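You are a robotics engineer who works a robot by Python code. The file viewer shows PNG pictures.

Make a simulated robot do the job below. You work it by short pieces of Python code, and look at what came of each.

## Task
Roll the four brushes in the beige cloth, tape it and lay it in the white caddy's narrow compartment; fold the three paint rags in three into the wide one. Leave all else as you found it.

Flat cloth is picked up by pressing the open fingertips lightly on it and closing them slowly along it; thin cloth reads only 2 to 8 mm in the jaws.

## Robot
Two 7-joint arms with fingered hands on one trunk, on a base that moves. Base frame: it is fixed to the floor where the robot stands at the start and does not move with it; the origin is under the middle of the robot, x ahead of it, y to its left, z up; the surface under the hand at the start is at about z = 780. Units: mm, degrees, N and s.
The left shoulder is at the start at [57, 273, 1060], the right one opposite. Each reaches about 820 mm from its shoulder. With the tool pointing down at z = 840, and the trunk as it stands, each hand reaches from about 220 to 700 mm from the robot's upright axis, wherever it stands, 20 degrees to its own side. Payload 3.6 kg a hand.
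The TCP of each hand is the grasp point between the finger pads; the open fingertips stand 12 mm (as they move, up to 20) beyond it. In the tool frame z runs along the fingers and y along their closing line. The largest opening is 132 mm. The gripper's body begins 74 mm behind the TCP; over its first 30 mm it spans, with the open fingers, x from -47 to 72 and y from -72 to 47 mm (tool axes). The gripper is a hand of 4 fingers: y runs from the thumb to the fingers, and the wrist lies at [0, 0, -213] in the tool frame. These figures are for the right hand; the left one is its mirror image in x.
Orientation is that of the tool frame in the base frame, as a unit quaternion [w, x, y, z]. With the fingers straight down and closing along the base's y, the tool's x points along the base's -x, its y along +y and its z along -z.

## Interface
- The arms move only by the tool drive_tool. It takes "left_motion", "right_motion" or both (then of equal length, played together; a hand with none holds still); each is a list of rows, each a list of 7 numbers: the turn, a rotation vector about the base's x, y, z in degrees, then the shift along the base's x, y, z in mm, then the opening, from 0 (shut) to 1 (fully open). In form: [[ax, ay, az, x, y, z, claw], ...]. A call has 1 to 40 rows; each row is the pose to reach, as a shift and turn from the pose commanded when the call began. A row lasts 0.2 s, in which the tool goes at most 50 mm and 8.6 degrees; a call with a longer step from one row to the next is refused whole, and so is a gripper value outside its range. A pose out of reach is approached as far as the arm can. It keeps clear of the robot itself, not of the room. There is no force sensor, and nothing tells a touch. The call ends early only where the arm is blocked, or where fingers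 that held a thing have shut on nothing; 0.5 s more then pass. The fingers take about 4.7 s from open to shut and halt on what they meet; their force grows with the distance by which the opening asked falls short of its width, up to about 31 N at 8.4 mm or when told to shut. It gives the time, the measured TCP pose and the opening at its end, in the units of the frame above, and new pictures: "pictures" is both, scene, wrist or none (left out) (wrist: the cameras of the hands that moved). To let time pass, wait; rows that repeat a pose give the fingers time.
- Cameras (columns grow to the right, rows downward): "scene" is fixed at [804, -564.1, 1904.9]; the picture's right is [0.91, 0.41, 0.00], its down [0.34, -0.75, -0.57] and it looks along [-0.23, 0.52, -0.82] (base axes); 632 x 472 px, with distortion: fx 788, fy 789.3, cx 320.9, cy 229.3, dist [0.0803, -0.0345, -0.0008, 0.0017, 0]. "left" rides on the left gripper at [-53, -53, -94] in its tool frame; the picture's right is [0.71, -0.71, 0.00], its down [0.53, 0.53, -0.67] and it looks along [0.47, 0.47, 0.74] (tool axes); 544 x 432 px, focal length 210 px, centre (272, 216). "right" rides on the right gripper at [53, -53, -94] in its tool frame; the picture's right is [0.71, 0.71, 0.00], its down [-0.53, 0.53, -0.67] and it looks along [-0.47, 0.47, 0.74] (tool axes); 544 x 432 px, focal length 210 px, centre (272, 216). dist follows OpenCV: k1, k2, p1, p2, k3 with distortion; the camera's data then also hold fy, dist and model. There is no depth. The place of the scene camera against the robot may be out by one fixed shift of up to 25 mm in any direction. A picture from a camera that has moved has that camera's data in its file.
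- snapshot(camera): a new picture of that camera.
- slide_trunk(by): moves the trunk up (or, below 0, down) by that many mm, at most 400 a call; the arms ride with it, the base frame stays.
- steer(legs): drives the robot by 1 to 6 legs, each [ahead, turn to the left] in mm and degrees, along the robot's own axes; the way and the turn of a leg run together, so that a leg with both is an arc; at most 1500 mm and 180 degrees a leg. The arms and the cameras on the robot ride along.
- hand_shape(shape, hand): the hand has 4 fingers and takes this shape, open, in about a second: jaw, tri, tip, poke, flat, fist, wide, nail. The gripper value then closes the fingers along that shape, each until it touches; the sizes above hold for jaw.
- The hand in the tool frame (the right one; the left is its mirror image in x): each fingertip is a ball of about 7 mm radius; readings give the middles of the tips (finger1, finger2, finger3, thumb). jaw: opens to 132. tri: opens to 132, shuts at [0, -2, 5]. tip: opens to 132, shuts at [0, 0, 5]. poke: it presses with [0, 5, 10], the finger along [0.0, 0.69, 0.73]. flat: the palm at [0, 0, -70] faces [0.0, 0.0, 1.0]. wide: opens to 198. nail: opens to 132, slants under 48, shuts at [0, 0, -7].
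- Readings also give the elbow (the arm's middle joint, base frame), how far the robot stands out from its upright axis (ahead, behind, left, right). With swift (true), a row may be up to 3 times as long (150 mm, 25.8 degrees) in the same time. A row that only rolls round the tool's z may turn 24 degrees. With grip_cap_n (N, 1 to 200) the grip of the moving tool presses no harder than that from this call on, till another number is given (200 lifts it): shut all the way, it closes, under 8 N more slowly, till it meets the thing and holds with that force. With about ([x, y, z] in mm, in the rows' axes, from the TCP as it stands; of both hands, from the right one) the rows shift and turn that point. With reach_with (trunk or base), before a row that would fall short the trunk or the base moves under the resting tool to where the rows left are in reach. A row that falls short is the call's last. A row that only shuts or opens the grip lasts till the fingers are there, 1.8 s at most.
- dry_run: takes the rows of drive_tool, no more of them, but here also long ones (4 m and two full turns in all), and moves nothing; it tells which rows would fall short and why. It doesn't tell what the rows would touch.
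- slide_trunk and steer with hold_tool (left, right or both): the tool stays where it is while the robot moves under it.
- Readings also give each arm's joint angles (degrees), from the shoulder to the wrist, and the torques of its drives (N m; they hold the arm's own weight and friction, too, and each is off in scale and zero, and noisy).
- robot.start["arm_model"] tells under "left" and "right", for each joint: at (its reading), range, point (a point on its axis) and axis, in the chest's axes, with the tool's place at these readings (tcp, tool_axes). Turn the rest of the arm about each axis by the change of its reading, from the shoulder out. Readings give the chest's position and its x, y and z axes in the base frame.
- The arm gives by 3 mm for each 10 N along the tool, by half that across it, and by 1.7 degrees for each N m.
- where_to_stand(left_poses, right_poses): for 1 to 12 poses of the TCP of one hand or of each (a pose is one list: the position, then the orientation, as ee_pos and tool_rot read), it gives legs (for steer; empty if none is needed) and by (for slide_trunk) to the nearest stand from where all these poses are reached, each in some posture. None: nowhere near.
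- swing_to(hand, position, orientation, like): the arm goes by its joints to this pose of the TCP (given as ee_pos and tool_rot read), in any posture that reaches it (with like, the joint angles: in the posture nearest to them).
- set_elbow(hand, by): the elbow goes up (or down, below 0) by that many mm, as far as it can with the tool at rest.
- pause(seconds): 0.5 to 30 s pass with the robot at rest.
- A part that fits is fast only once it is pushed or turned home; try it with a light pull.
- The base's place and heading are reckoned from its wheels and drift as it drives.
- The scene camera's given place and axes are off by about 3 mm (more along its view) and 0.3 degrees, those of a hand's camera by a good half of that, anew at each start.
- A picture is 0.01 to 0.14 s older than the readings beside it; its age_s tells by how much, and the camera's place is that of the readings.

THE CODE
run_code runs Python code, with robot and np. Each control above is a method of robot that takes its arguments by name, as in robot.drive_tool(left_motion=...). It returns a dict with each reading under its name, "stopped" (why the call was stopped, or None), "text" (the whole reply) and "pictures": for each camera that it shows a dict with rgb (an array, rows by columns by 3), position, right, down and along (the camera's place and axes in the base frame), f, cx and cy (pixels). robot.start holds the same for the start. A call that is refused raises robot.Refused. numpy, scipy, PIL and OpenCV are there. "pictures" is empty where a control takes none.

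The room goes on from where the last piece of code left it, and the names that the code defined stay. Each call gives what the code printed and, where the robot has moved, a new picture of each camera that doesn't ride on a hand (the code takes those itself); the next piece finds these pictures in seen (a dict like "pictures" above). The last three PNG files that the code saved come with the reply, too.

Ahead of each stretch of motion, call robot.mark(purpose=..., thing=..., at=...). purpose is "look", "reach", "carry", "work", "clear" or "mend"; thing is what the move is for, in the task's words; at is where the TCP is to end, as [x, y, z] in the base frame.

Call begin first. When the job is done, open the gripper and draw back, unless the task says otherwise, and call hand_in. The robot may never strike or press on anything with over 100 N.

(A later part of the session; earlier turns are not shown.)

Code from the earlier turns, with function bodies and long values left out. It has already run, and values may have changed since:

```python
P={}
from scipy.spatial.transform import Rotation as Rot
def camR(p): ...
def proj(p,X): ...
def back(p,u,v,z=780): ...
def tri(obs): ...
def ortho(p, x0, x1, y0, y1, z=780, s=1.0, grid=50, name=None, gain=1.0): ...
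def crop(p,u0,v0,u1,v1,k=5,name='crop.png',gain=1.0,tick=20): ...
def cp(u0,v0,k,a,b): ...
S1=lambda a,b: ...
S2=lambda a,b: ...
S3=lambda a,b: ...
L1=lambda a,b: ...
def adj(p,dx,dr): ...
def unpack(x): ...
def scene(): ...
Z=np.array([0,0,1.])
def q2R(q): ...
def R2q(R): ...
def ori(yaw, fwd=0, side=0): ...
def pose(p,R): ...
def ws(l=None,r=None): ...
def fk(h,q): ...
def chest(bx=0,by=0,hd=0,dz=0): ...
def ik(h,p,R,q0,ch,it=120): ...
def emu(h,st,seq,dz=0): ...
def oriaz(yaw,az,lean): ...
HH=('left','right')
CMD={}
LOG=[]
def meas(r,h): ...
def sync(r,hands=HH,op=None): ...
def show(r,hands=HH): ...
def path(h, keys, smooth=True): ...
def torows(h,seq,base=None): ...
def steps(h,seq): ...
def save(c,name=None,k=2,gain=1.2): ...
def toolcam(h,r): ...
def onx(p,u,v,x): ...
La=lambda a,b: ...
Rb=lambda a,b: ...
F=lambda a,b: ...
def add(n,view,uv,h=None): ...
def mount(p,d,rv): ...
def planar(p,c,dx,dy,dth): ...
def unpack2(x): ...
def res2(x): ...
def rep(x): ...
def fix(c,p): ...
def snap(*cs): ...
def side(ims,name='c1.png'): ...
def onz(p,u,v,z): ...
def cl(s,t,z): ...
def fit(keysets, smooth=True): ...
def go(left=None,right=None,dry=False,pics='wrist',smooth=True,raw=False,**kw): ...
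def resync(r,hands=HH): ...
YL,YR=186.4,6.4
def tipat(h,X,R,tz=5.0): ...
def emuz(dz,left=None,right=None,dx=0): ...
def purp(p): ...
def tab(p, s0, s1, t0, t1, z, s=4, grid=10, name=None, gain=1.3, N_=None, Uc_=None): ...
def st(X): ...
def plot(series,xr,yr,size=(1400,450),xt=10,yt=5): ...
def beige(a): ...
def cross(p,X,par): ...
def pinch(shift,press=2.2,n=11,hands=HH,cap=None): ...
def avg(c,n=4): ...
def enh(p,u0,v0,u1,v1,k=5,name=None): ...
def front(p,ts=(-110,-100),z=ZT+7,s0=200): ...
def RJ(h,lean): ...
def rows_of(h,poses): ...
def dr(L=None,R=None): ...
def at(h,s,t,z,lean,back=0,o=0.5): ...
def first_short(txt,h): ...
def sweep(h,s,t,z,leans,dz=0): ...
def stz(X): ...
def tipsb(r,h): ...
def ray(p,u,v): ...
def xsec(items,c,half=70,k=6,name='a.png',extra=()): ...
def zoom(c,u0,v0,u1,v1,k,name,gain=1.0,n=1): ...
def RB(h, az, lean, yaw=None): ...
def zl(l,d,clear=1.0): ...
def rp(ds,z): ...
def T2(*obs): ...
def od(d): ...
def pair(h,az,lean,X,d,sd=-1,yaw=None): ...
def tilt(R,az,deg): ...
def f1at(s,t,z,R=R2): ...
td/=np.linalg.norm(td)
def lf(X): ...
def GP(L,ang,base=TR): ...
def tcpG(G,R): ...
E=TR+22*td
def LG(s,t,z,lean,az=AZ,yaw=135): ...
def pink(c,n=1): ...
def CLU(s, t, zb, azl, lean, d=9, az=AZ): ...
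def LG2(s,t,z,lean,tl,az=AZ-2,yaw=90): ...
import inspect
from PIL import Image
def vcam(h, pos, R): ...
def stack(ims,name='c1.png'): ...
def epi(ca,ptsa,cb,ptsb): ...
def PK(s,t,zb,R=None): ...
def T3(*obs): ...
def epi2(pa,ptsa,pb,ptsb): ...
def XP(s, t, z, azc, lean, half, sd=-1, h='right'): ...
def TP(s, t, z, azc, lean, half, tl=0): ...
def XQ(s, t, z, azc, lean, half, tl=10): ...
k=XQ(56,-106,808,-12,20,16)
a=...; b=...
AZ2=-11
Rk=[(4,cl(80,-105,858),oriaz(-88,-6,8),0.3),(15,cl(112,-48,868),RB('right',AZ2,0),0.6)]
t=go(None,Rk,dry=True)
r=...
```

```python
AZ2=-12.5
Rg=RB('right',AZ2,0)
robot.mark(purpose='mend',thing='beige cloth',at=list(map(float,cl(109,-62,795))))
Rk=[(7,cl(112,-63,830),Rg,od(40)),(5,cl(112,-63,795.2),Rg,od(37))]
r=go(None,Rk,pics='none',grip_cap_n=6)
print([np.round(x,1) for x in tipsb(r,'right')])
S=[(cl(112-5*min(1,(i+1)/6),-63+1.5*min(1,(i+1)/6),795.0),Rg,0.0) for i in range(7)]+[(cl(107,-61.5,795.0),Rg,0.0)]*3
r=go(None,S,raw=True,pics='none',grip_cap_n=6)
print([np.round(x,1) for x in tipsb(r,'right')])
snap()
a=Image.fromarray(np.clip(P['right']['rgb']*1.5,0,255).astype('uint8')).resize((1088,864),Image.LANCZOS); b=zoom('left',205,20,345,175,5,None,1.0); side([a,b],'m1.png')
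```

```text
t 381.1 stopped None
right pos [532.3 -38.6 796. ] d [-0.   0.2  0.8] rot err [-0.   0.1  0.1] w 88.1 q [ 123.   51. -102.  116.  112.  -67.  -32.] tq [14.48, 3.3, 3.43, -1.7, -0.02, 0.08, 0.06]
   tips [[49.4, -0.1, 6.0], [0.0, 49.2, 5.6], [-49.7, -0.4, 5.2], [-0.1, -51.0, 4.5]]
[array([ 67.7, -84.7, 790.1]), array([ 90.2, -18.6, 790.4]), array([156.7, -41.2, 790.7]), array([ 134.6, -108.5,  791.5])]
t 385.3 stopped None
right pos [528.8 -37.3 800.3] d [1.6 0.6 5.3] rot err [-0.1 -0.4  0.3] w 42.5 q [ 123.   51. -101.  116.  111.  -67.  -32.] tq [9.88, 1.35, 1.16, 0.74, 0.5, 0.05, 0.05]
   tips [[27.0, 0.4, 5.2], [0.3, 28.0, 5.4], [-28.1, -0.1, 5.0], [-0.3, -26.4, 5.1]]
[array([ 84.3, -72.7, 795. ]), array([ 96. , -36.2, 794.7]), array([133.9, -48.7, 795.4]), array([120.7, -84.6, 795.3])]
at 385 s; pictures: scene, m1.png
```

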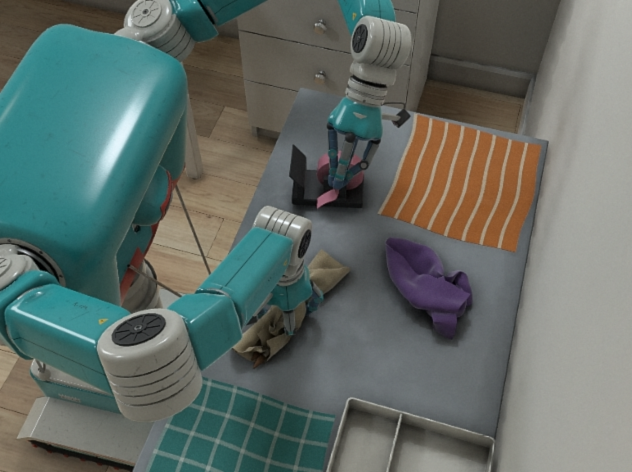

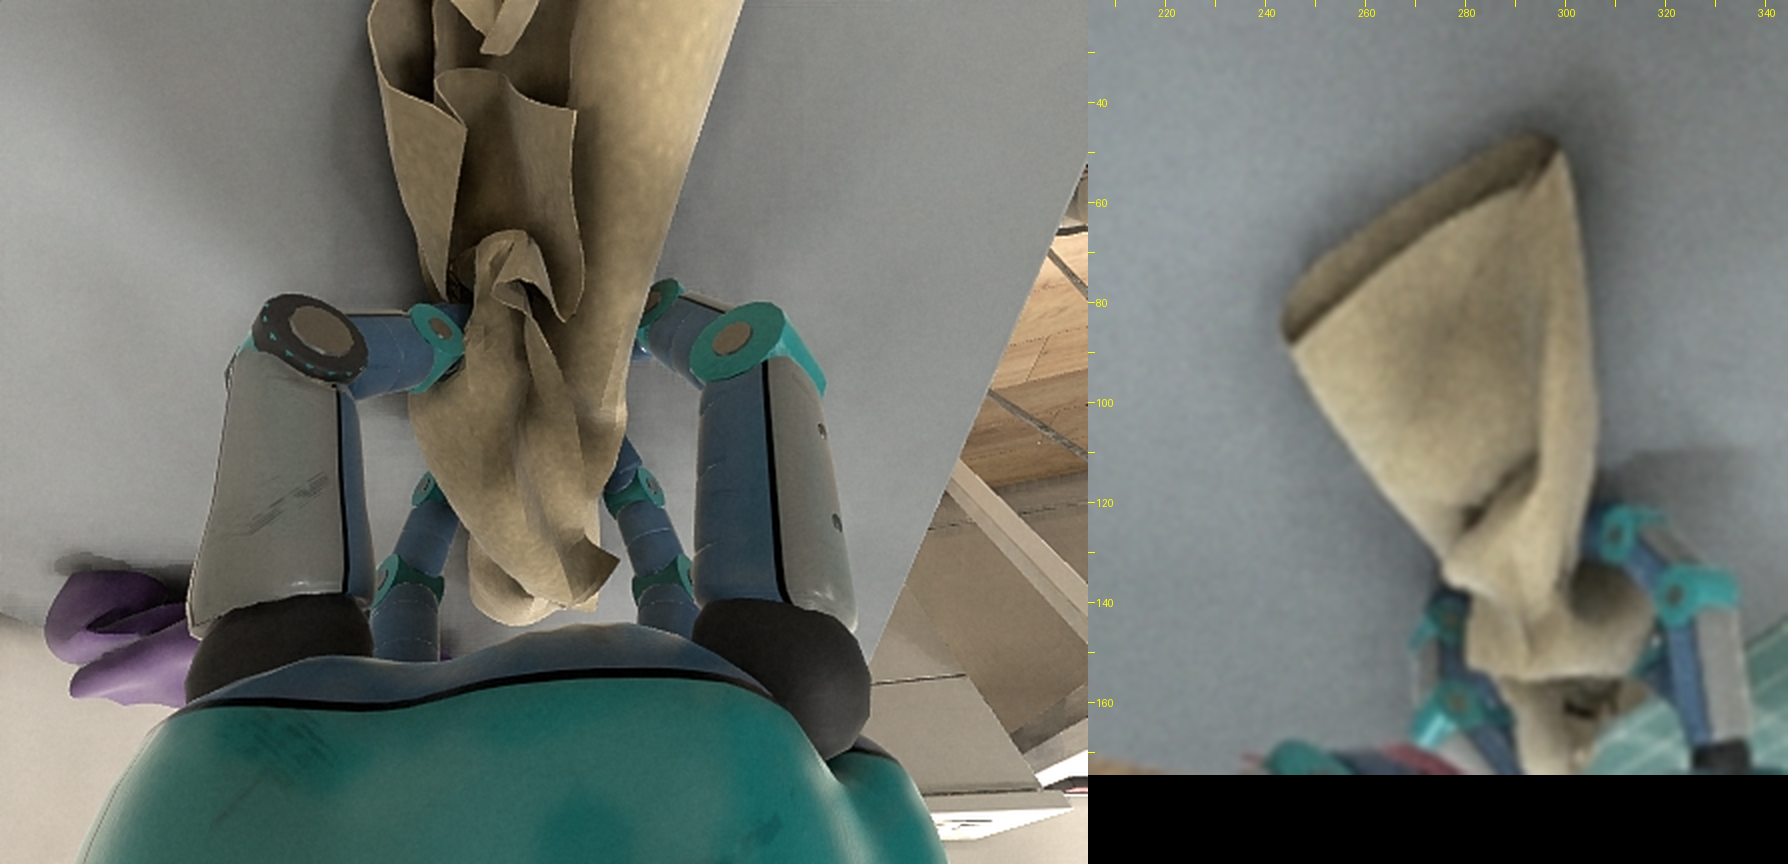

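```python
robot.mark(purpose='mend',thing='beige cloth',at=list(map(float,cl(95,-95,862))))
Rk=[(4,cl(109,-62,800),Rg,od(31)),(4,cl(109,-62,845),Rg,od(36)),(4,cl(98,-95,865),Rg,od(44))]
r=go(None,Rk,pics='none',grip_cap_n=15)
snap()
a=zoom('right',130,0,400,300,4,None,1.6,n=3); b=zoom('scene',220,240,360,390,6,None,1.6,n=3); side([a,b],'m1.png')
zoom('left',205,20,345,175,6,'m2.png',1.0,n=3)
```

```text
t 388.4 stopped None
right pos [522.1 -72.1 865.9] d [0.1 0.1 0.9] rot err [0.  0.  0.3] w 108.0 q [128.  60. -97. 119. 119. -75. -36.] tq [13.04, 1.95, 2.98, -1.97, 0.05, -0.05, 0.01]
   tips [[61.8, 0.0, 4.4], [0.6, 62.7, 4.5], [-61.4, -0.2, 5.0], [0.2, -62.2, 5.0]]
at 388 s; pictures: scene, m1.png, m2.png
```

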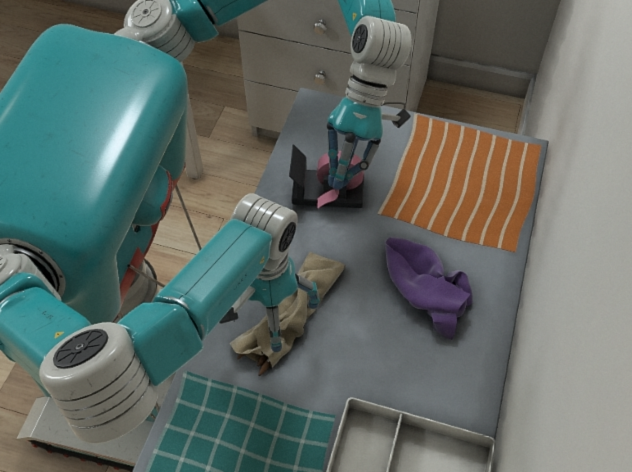

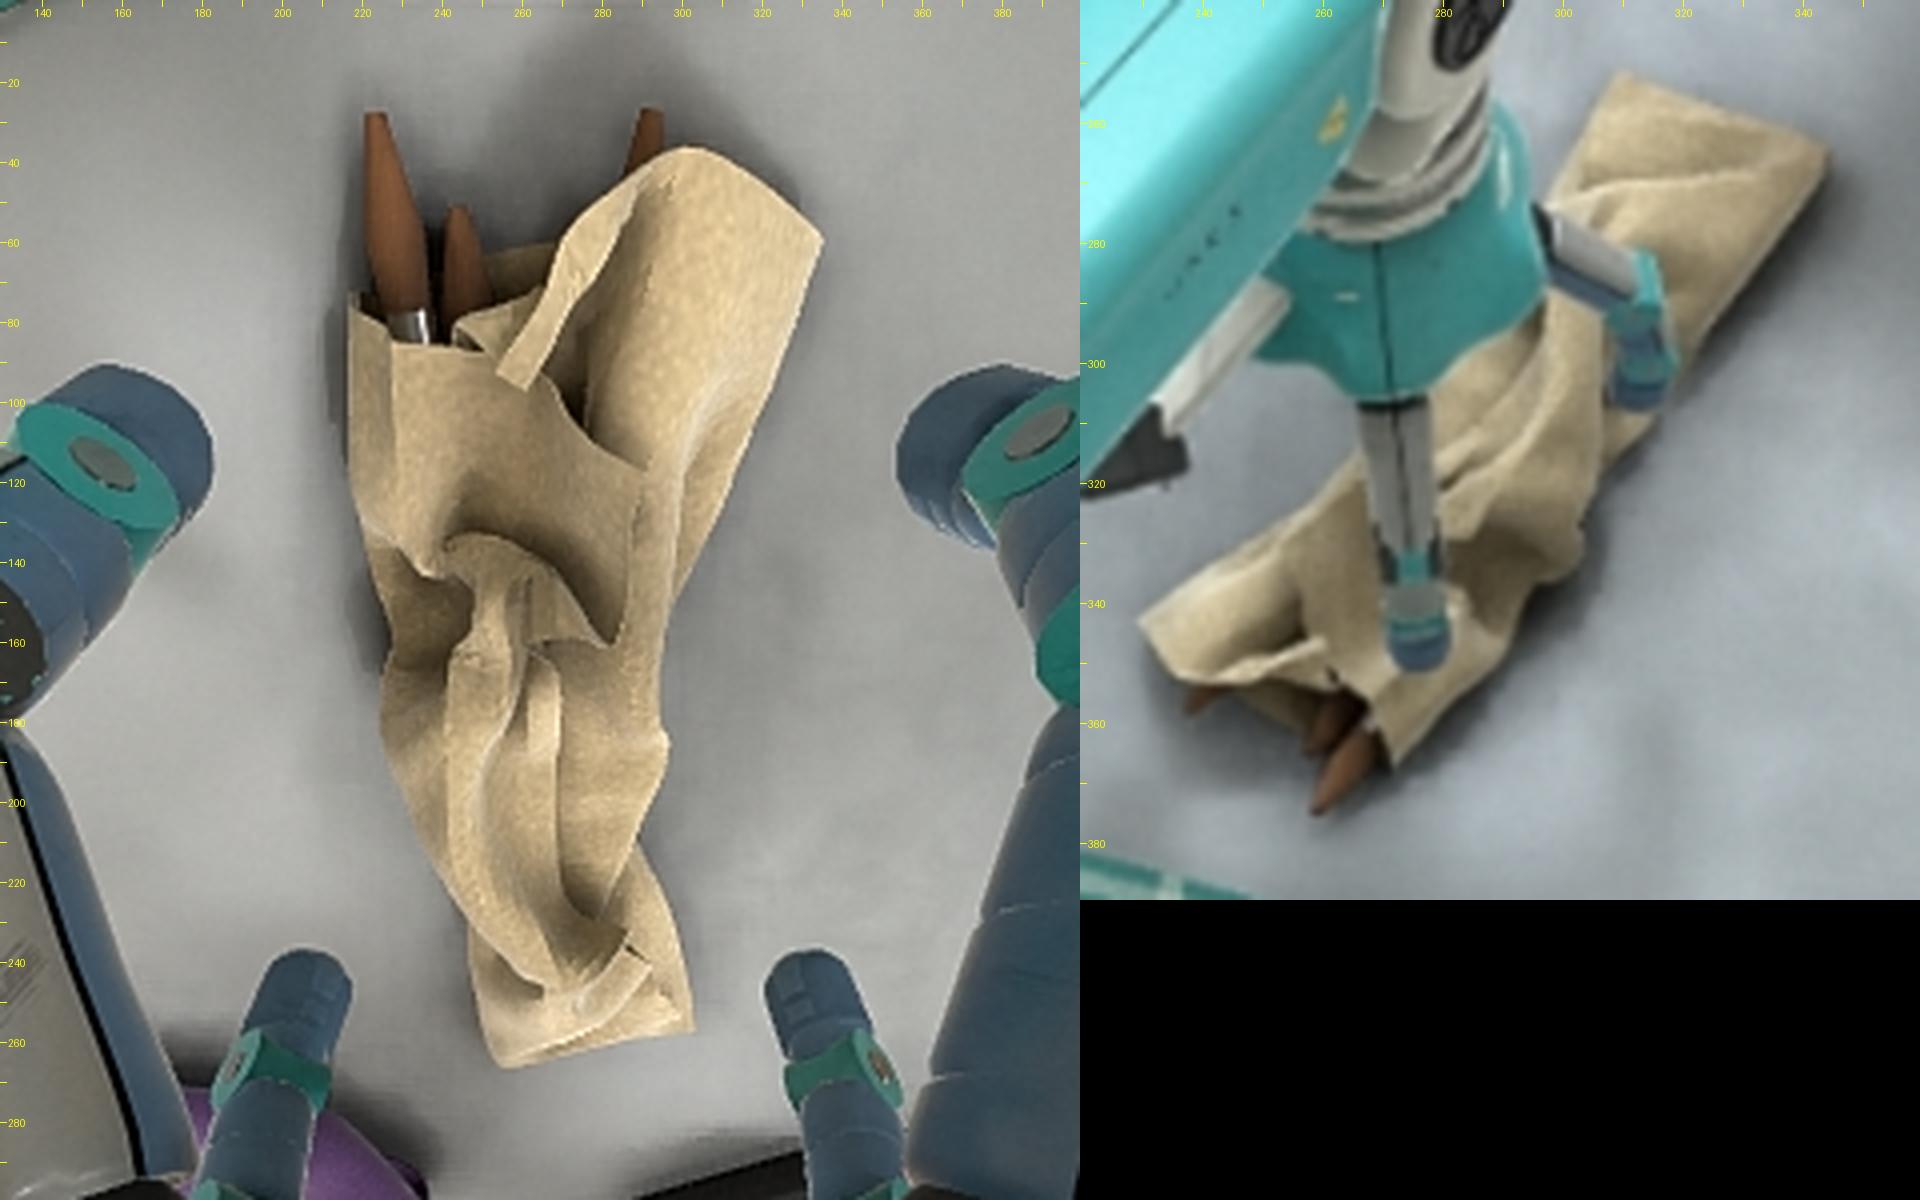

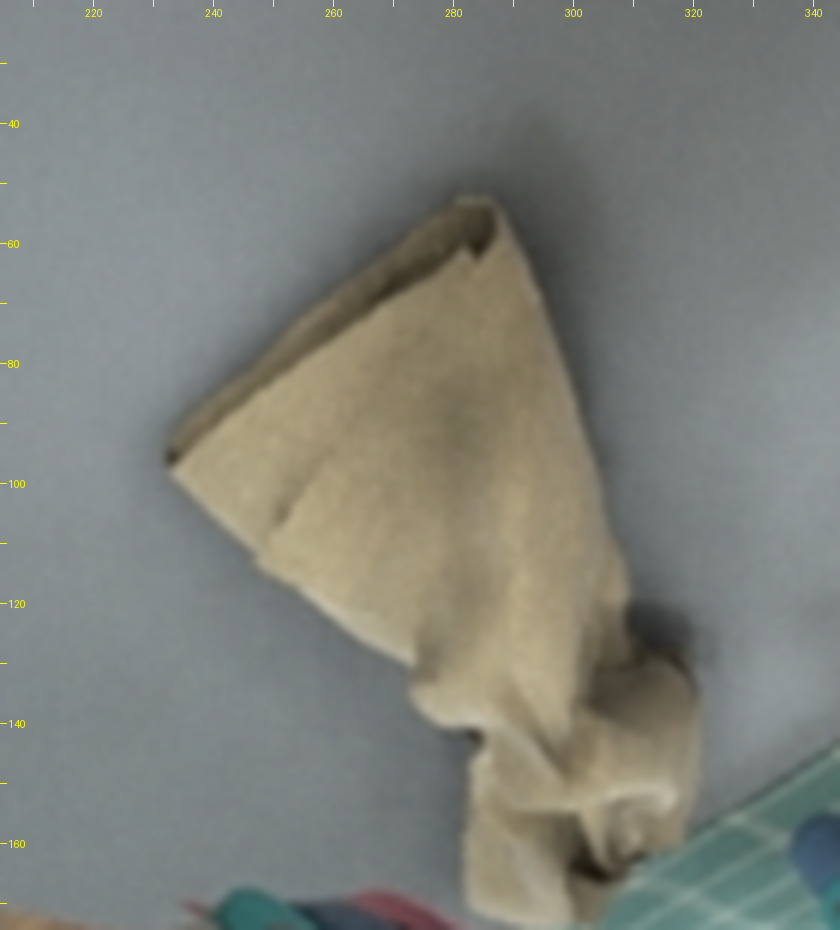

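```python
a=zoom('scene',280,130,375,220,10,None,1.8,n=8)
b=Image.fromarray(np.clip(P['right']['rgb']*1.5,0,255).astype('uint8')).resize((1088,864),Image.LANCZOS)
side([a,b],'m1.png')
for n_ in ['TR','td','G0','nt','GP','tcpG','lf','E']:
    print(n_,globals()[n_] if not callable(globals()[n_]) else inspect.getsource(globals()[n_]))
import glob,os
print(sorted(glob.glob('*.p*'),key=os.path.getmtime)[-60:])
for i,r_ in enumerate(LOG):
    if r_['left_ee_pos'][1]>150 and r_['left_shape']=='jaw': print(i,r_['t'],r_['left_ee_pos'],r_['left_tool_rot'],r_['left_width'],list(r_['pictures']))
```

```text
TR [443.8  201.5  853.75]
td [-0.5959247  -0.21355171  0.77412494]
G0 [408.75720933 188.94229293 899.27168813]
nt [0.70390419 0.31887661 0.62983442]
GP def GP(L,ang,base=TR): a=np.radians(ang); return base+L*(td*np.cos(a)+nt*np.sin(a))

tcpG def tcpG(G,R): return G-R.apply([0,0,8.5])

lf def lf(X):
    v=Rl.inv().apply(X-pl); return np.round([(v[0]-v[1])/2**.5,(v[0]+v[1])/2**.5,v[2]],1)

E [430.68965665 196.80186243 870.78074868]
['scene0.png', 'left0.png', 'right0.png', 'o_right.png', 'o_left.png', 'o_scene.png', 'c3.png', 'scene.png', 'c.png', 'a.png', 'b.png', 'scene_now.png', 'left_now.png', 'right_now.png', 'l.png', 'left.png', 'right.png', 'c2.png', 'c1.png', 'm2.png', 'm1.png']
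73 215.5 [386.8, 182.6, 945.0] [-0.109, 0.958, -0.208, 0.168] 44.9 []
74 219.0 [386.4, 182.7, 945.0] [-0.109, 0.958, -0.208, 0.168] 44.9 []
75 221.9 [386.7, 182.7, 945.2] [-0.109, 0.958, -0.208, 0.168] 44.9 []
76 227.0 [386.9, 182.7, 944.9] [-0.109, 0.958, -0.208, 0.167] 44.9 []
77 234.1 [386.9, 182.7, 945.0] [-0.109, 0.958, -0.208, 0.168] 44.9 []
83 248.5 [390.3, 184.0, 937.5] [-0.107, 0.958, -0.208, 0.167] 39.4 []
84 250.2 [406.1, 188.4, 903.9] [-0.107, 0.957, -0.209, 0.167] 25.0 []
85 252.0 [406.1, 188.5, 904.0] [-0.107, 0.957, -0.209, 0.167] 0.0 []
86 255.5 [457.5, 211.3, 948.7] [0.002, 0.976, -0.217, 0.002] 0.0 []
at 388 s; pictures: none, as the robot has not moved
```

View /workdir/runs/start0/m1.png

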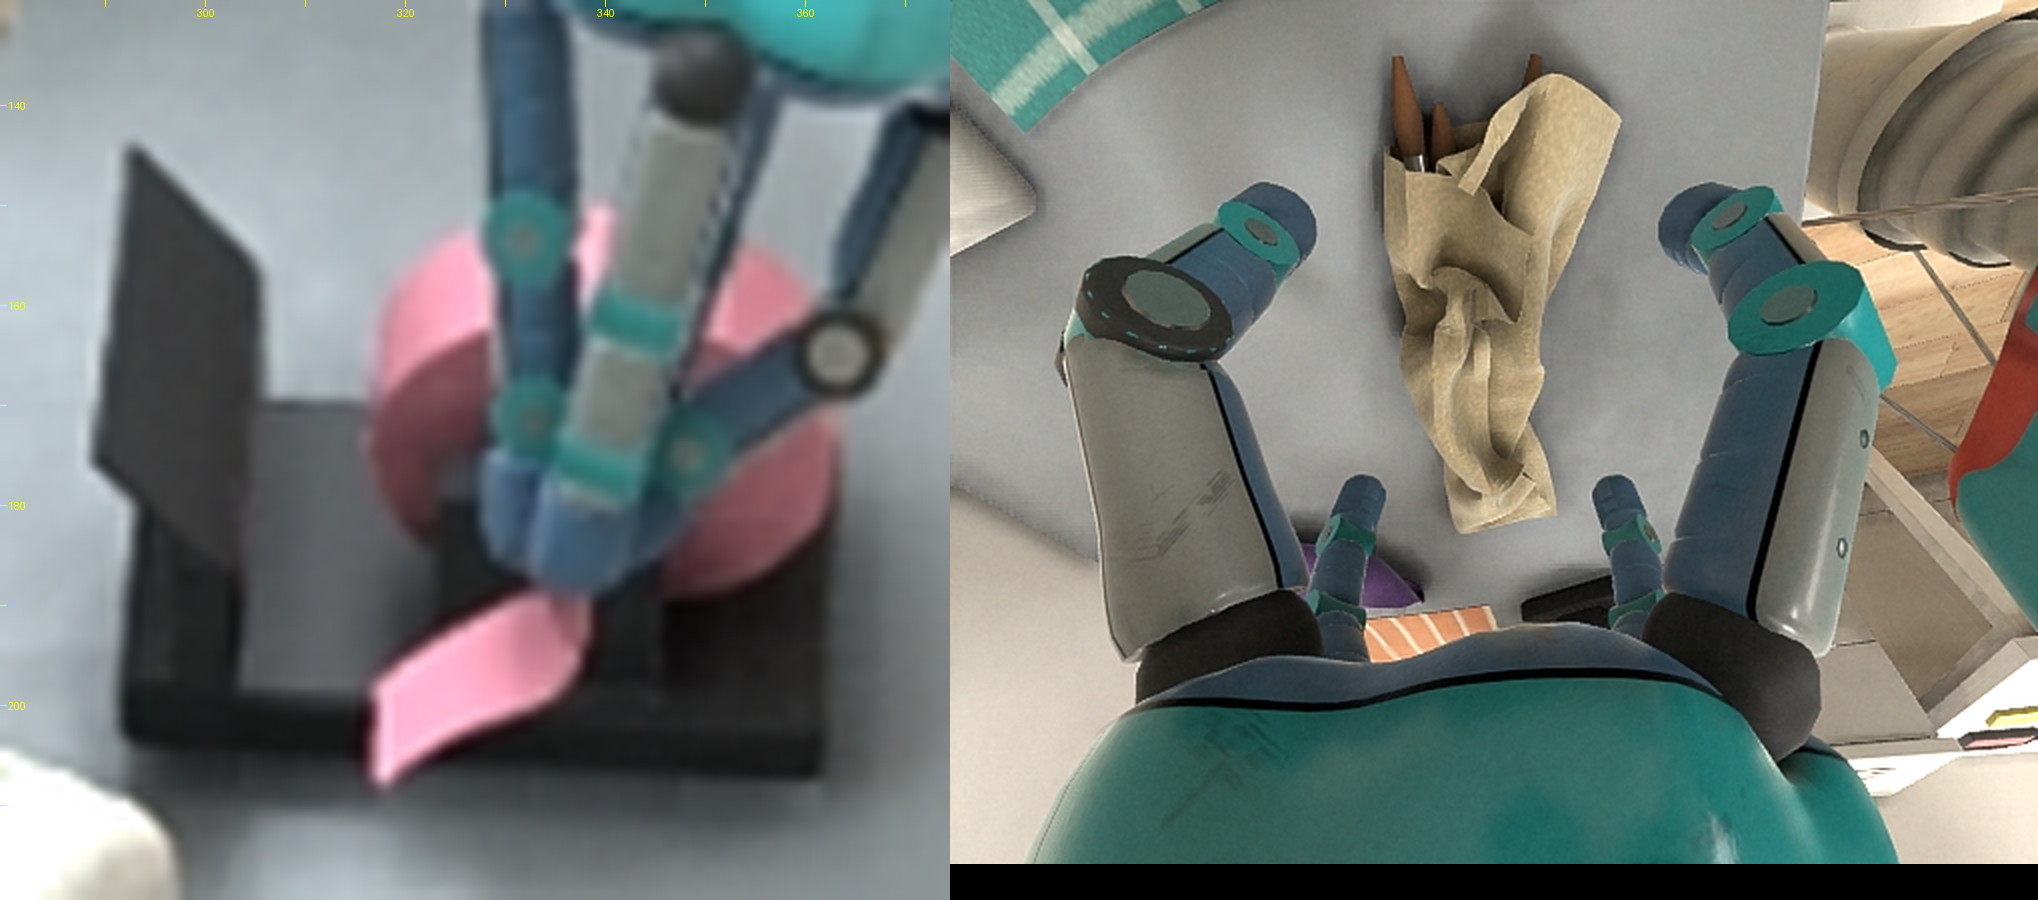

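```python
pL,RL_=meas(r,'left')
for x in ([5.3,20.2,56.8],[-13.3,27.8,47.4],[0,0,8.5]): print(proj(P['scene'],pL+RL_.apply(x)).round(1))
# rays through the two free corners, in the tool frame, at a few distances from the grip
G=pL+RL_.apply([0,0,8.5])
for uv in ((317.6,208.2),(316.3,197.8)):
    for z in np.arange(870,925,8):
        X=back(P['scene'],*uv,z); print(uv,z,RL_.inv().apply(X-pL).round(1),round(np.linalg.norm(X-G),1))
# plate corners
def onplate(u,v):
    o=np.asarray(P['scene']['position'],float); d=ray(P['scene'],u,v); n=np.cross(td,np.cross(Z,td)); n/=np.linalg.norm(n)
    lam=((E-o)@n)/(d@n); X=o+lam*d; w=np.cross(Z,td); w/=np.linalg.norm(w); return X.round(1),round((X-E)@td,1),round((X-E)@w,1)
for uv in ((292.5,143.5),(288.5,175),(305.5,156.5),(303,187)): print(uv,onplate(*uv))
print(RL_.as_matrix().round(2))
```

```text
[316.6 207.5]
[315.7 197.4]
[337.3 182.6]
(317.6, 208.2) 870 [-22.7  20.9  67.1] 66.3
(317.6, 208.2) 878 [-13.4  20.   63.9] 60.4
(317.6, 208.2) 886 [-4.1 19.2 60.6] 55.7
(317.6, 208.2) 894 [ 5.3 18.3 57.4] 52.4
(317.6, 208.2) 902 [14.6 17.4 54.1] 50.9
(317.6, 208.2) 910 [23.9 16.5 50.9] 51.4
(317.6, 208.2) 918 [33.2 15.6 47.6] 53.6
(316.3, 197.8) 870 [-39.   29.3  56.3] 68.3
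(316.3, 197.8) 878 [-29.6  28.3  53.1] 60.6
(316.3, 197.8) 886 [-20.1  27.4  49.9] 53.6
(316.3, 197.8) 894 [-10.7  26.4  46.8] 47.7
(316.3, 197.8) 902 [-1.2 25.5 43.6] 43.4
(316.3, 197.8) 910 [ 8.2 24.5 40.4] 41.1
(316.3, 197.8) 918 [17.7 23.6 37.3] 41.2
(292.5, 143.5) (array([419. , 231.2, 870. ]), np.float64(-1.0), np.float64(-36.3))
(288.5, 175) (array([442.2, 165.1, 870.6]), np.float64(-0.3), np.float64(33.8))
(305.5, 156.5) (array([441.8, 234.5, 842.5]), np.float64(-36.6), np.float64(-31.8))
(303, 187) (array([465.2, 172.2, 841.2]), np.float64(-38.2), np.float64(34.8))
[[ 0.15 -0.99 -0.02]
 [-0.79 -0.11 -0.6 ]
 [ 0.59  0.11 -0.8 ]]
at 388 s; pictures: none, as the robot has not moved
```

```python
TA=np.array([4.5,19.3,57.2]); TBc=np.array([-12.8,27.2,47.4]); TM=(TA+TBc)/2; TG=np.array([0,0,8.5])
wt=(TA-TBc)/np.linalg.norm(TA-TBc); dt=TM-TG; dt/=np.linalg.norm(dt)
wp=np.cross(Z,td); wp/=np.linalg.norm(wp); npl=np.cross(td,wp); npl*=np.sign(npl[2]); hn=np.array([td[0],td[1],0]); hn/=np.linalg.norm(hn)
nT=np.cross(dt,wt); nT/=np.linalg.norm(nT)
print('n tool',nT.round(2),'wp',wp.round(2),'npl',npl.round(2))
def Rtape(a,hn=hn):
    # tape pointing down, turned by a (deg) toward its sticky side, which faces hn
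    a=np.radians(a); dw=-Z*np.cos(a)+hn*np.sin(a); nw=hn*np.cos(a)+Z*np.sin(a)
    return Rot.align_vectors([dw,nw],[dt,nT])[0]
Cp=E-21*td
for a in (20,10,0):
    R=Rtape(a); z=R.apply([0,0,1]); print(a,'tool z',z.round(2),'end edge',R.apply(wt).round(2), 'cam',stz(Cp+R.apply(np.array([-53,-53,-94])-TM)).round())
    print(dr([(Cp-R.apply(TM)+Z*45,R,0.0),(Cp-R.apply(TM),R,0.0),(E+27*td-R.apply(TG),R,0.0)])[:150])
```

```text
n tool [ 0.55  0.76 -0.35] wp [ 0.34 -0.94  0.  ] npl [0.73 0.26 0.63]
20 tool z [ 0.14 -0.29 -0.95] end edge [ 0.28 -0.95 -0.15] cam [122. 257. 994.]
every row is in reach
left fingertips at the last pose, as now bent (base frame): [[416.0, 199.0, 890.0], [408.0, 191.0, 889.0], [413.0, 185.0, 892.0]
10 tool z [ 0.29 -0.23 -0.93] end edge [ 0.31 -0.94 -0.16] cam [  97.  251. 1007.]
every row is in reach
left fingertips at the last pose, as now bent (base frame): [[416.0, 199.0, 890.0], [408.0, 192.0, 888.0], [413.0, 185.0, 891.0]
0 tool z [ 0.44 -0.18 -0.88] end edge [ 0.33 -0.93 -0.16] cam [  70.  245. 1015.]
left hand would fall short: row 3 (row 3: joint 4 at its end (1 is at the shoulder); short by 29.0 mm and 0.0 degrees; another posture of the arm reac
at 388 s; pictures: scene
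```

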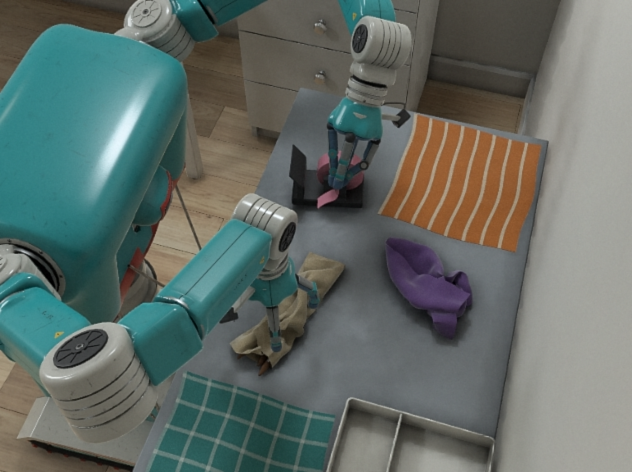

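```python
Rpk=Rtape(10)
Cp=E-19*td
robot.mark(purpose='mend',thing='tape',at=list(map(float,E+28*td-Rpk.apply(TG))))
p1=Cp-Rpk.apply(TM)
Lk=[(7,p1+Z*48+np.array([22,-14,0]),Rpk,0.0),(5,p1+Z*8,Rpk,0.0),(3,p1-Z*3,Rpk,0.0)]
t=go(Lk,None,dry=True)
if t.startswith('every'):
    r=go(Lk,None,pics='none')
    snap()
    a=zoom('scene',270,120,365,210,10,None,1.8,n=5); b=zoom('left',180,100,380,260,5,None,1.2); side([a,b],'m1.png')
```

```text
15 rows {'left': (np.float64(18.1), np.float64(5.4))}
every row is in reach
left fingertips at the last pose, as now bent (base frame): [[451.0, 211.0, 901.0], [444.0, 204.0, 898.0], [449.0, 197.0, 902.0], [452.0, 204.0, 905.0]]
t 391.6 stopped None
left pos [447.6 205.7 909.8] d [-0.1 -0.1 -0.2] rot err [-0.4  0.2  0. ] w 0.0 q [123.  77. -81. 136. -71.  66.  66.] tq [8.59, -0.83, 3.82, -2.65, -0.1, -0.3, 0.14]
   tips [[-8.1, -0.4, 7.5], [-0.3, 7.1, 9.9], [5.9, -0.2, 10.8], [-0.1, -3.0, 6.1]]
at 392 s; pictures: scene, m1.png
```

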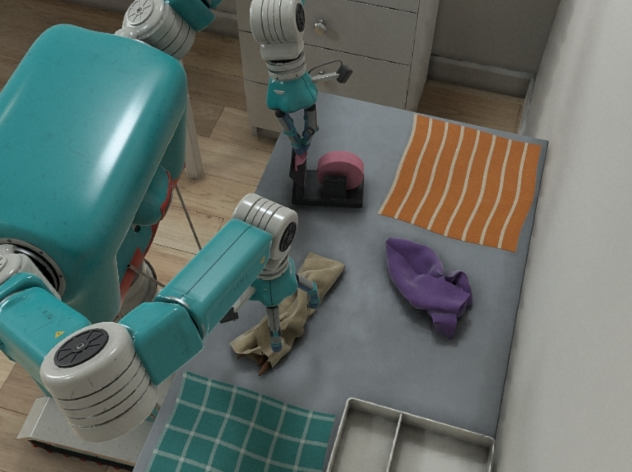

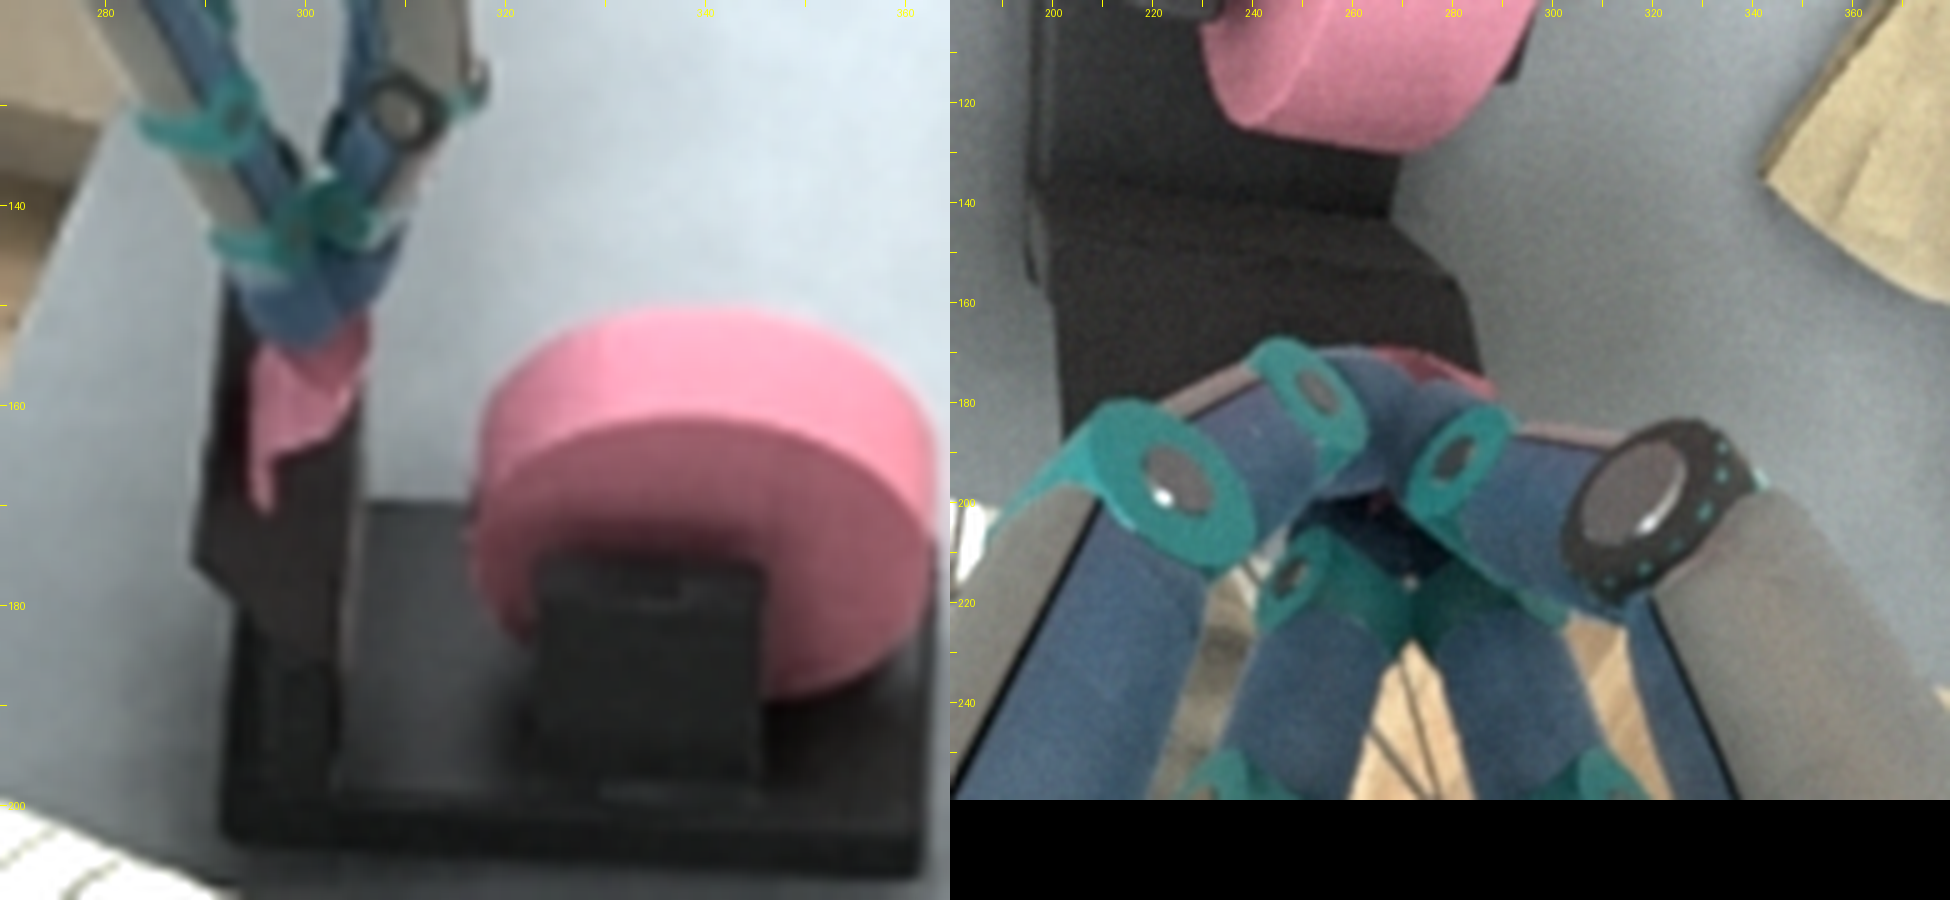

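```python
def GPk(L,a): a=np.radians(a); return Cp+L*(td*np.cos(a)+npl*np.sin(a))-Rpk.apply(TG)
Lk=[(3,GPk(46,30),Rpk,0.0),(3,GPk(46.5,10),Rpk,0.0),(3,GPk(46.5,-9),Rpk,0.0)]
t=go(Lk,None,dry=True)
if t.startswith('every'):
    r=go(Lk,None,pics='none')
    snap()
    a=zoom('scene',255,115,340,205,10,None,1.8,n=5); b=zoom('left',180,100,380,260,5,None,1.2); side([a,b],'m1.png')
```

```text
9 rows {'left': (np.float64(5.5), np.float64(0.0))}
every row is in reach
left fingertips at the last pose, as now bent (base frame): [[411.0, 197.0, 886.0], [403.0, 190.0, 883.0], [408.0, 183.0, 886.0], [411.0, 189.0, 890.0]]
t 393.9 stopped None
left pos [406.6 191.7 896. ] d [-0.3  0.6  1.1] rot err [-0.1  0.1  0.3] w 0.0 q [112.  74. -65. 144. -74.  73.  79.] tq [7.96, -0.18, 3.29, -2.31, 0.13, -0.54, 0.15]
   tips [[-8.1, -0.4, 7.5], [-0.3, 7.1, 9.9], [5.9, -0.2, 10.8], [-0.1, -3.0, 6.1]]
at 395 s; pictures: scene, m1.png
```

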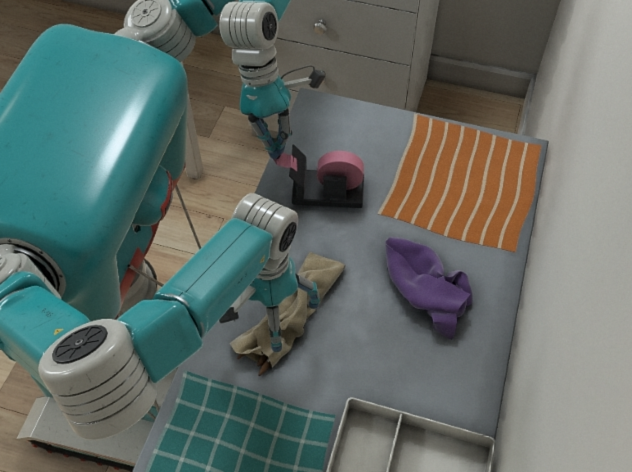

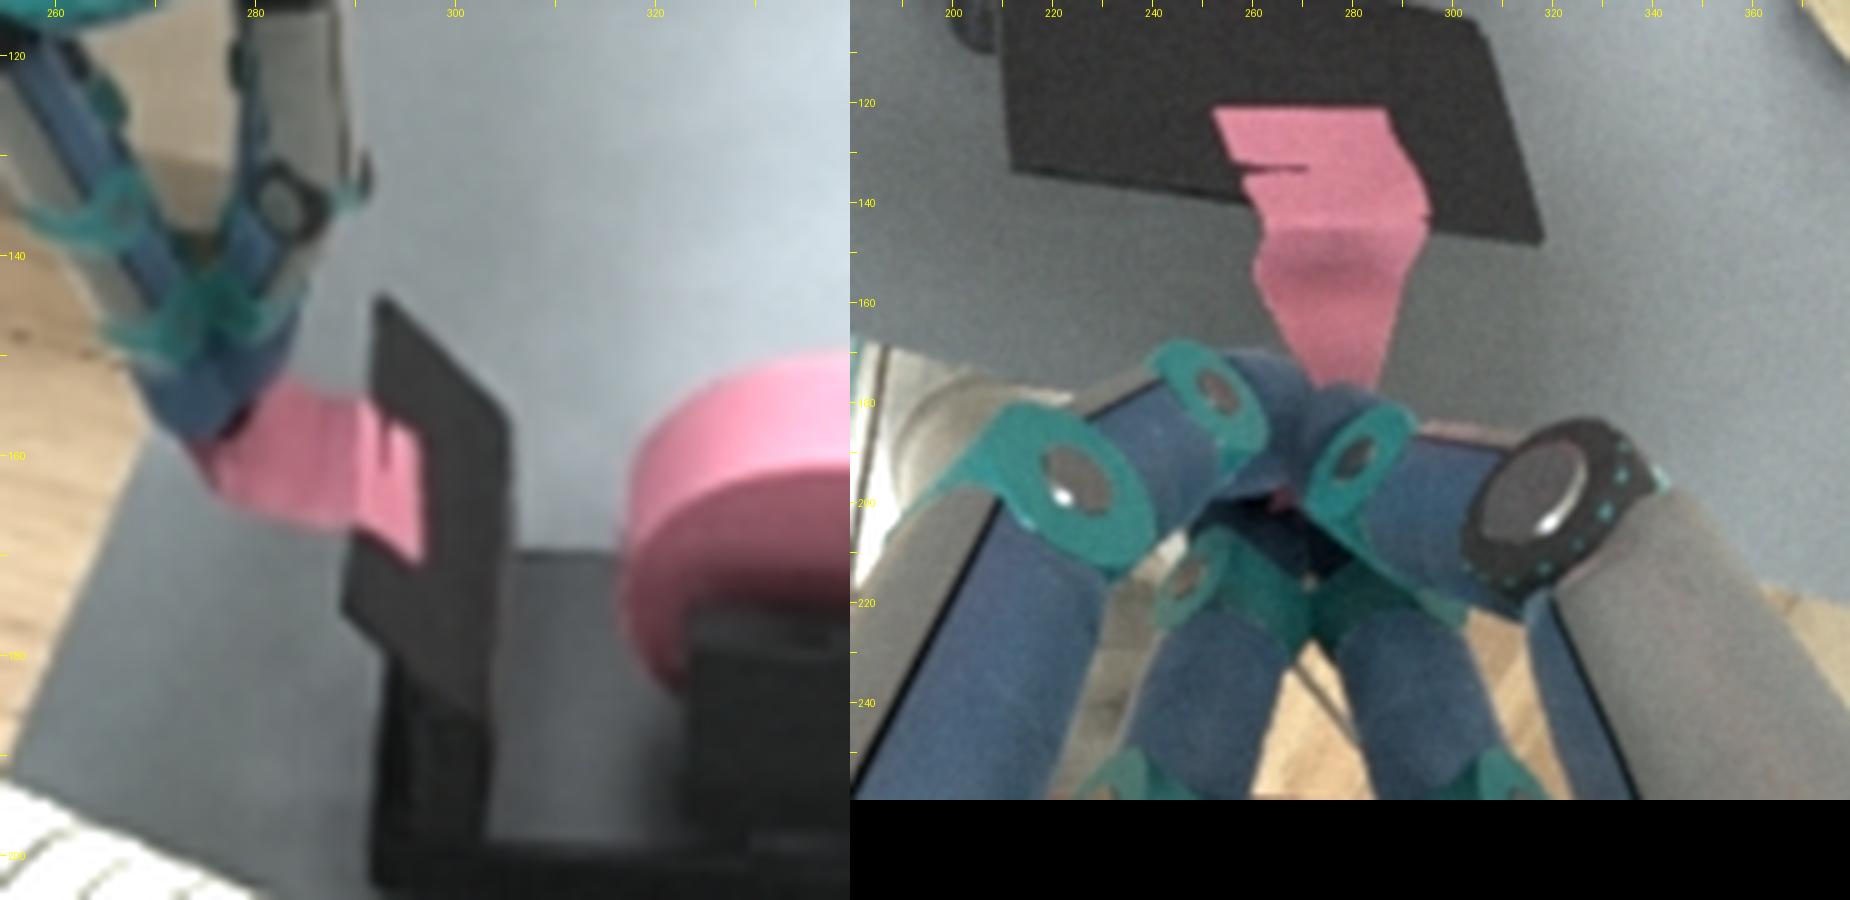

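```python
pL=CMD['left'][0]
robot.mark(purpose='clear',thing='tape',at=list(map(float,pL+np.array([8,-2,45]))))
Lk=[(4,pL,Rpk,0.25),(4,pL+np.array([0,2,42]),Rpk,0.33)]
t=go(Lk,None,dry=True)
if t.startswith('every'):
    r=go(Lk,None,pics='none')
    snap()
    a=zoom('scene',255,115,340,205,10,None,1.8,n=5); b=zoom('left',180,80,380,260,5,None,1.2); side([a,b],'m1.png')
```

```text
8 rows {'left': (np.float64(15.4), np.float64(0.0))}
every row is in reach
left fingertips at the last pose, as now bent (base frame): [[411.0, 199.0, 928.0], [403.0, 192.0, 925.0], [408.0, 185.0, 928.0], [411.0, 191.0, 932.0]]
t 398.2 stopped None
left pos [406.6 193.5 937.1] d [-0.3  0.4  0.2] rot err [-0.1  0.3  0.1] w 42.5 q [116.  75. -61. 139. -66.  77.  75.] tq [7.81, 0.31, 3.83, -2.99, -0.13, -0.25, 0.11]
   tips [[-29.0, 0.5, 4.5], [0.6, 27.3, 4.7], [29.6, 0.8, 5.0], [-0.1, -29.0, 5.7]]
at 398 s; pictures: scene, m1.png
```

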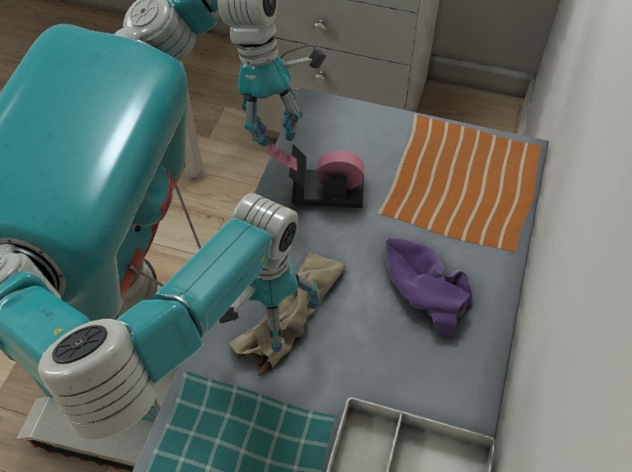

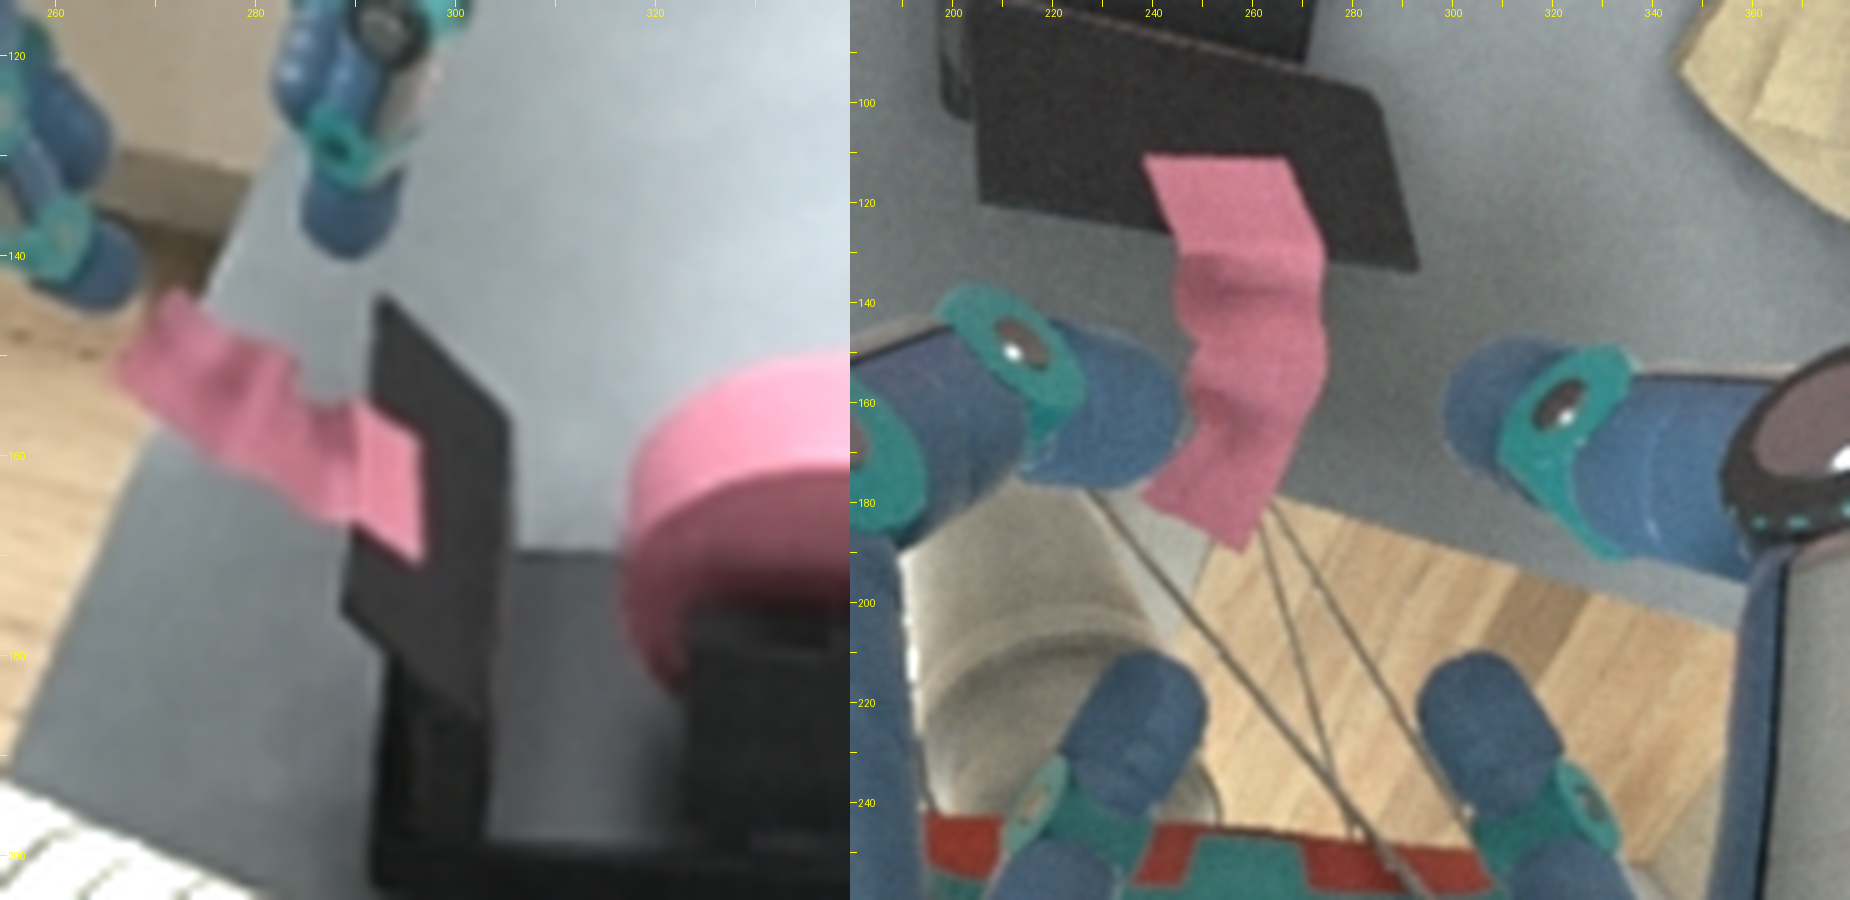

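```python
robot.mark(purpose='mend',thing='beige cloth',at=list(map(float,cl(135,35,880))))
RLa=ori(YL-19,0,-8); RRa=ori(YR-19,0,8)
print(np.degrees((RLa*CMD['left'][1].inv()).magnitude()))
Lk=[(5,np.array([455,150,965.]),None,0.5),(9,cl(135,45,885),RLa,0.8)]
Rk=[(5,None,None,None),(9,cl(98,-115,880),RRa,0.8)]
t=go(Lk,Rk,dry=True)
if t.startswith('every'):
    r=go(Lk,Rk,pics='none')
    for h in HH: r=robot.hand_shape(shape='tip',hand=h); CMD[h][2]=1.0
    show(r); snap()
    a=zoom('right',130,40,420,300,3,None,1.6,n=3); b=zoom('left',150,40,440,300,3,None,1.1,n=3); side([b,a],'m1.png')
    stack([tab(P['left'],30,200,-190,110,800,s=4,gain=1.0,grid=20),tab(P['right'],30,200,-190,110,800,s=4,gain=1.5,grid=20)],'m2.png')
```

```text
90.40869604929263
17 rows {'left': (np.float64(17.9), np.float64(8.2)), 'right': (np.float64(3.7), np.float64(4.2))}
every row is in reach
left fingertips at the last pose, as now bent (base frame): [[515.0, 76.0, 878.0], [537.0, 43.0, 883.0], [571.0, 64.0, 881.0], [549.0, 98.0, 875.0]]
right fingertips at the last pose, as now bent (base frame): [[464.0, -78.0, 878.0], [538.0, -31.0, 884.0], [585.0, -105.0, 873.0], [511.0, -151.0, 868.0]]
t 402.1 stopped None
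left pos [542.7  70.9 884.7] d [-0.4 -0.2 -0.3] rot err [-0.1  0.1 -0.2] w 104.9 q [122.  37. -84.  93. -62.  77. 146.] tq [13.64, 4.48, 4.74, -1.77, 0.06, -0.14, 0.21]
   tips [[-59.0, 0.4, 4.5], [0.5, 59.7, 6.3], [58.6, 0.8, 6.0], [0.6, -58.3, 6.5]]
right pos [524.2 -91.9 881. ] d [-0.   0.2  1. ] rot err [0.  0.2 0.1] w 106.5 q [ 132.   69. -103.  121.  123.  -68.    1.] tq [11.81, 1.4, 3.26, -2.64, 0.11, 0.04, -0.01]
   tips [[59.0, 0.4, 5.0], [0.6, 60.5, 5.5], [-60.7, -0.3, 5.8], [0.3, -59.2, 4.8]]
t 403.9 stopped None
left pos [543.   70.7 885.4] d [-0.1 -0.4  0.4] rot err [ 0.1 -0.1 -0. ] w 131.4 q [122.  37. -84.  93. -62.  77. 147.] tq [13.09, 4.0, 4.84, -2.08, 0.18, -0.09, 0.14]
   tips [[-97.1, 0.3, -10.0], [-0.1, 73.6, 4.9], [95.5, 0.4, -8.5], [-0.2, -73.3, 5.0]]
right pos [524.4 -91.8 880.9] d [0.2 0.3 0.9] rot err [-0.1  0.2  0.1] w 131.8 q [ 132.   69. -103.  121.  123.  -68.    1.] tq [12.05, 0.83, 3.31, -1.93, 0.04, 0.03, 0.06]
   tips [[92.4, 0.0, -7.5], [-0.3, 73.3, 5.6], [-92.8, -0.1, -6.7], [-0.2, -73.0, 4.7]]
at 404 s; pictures: scene, m1.png, m2.png
```

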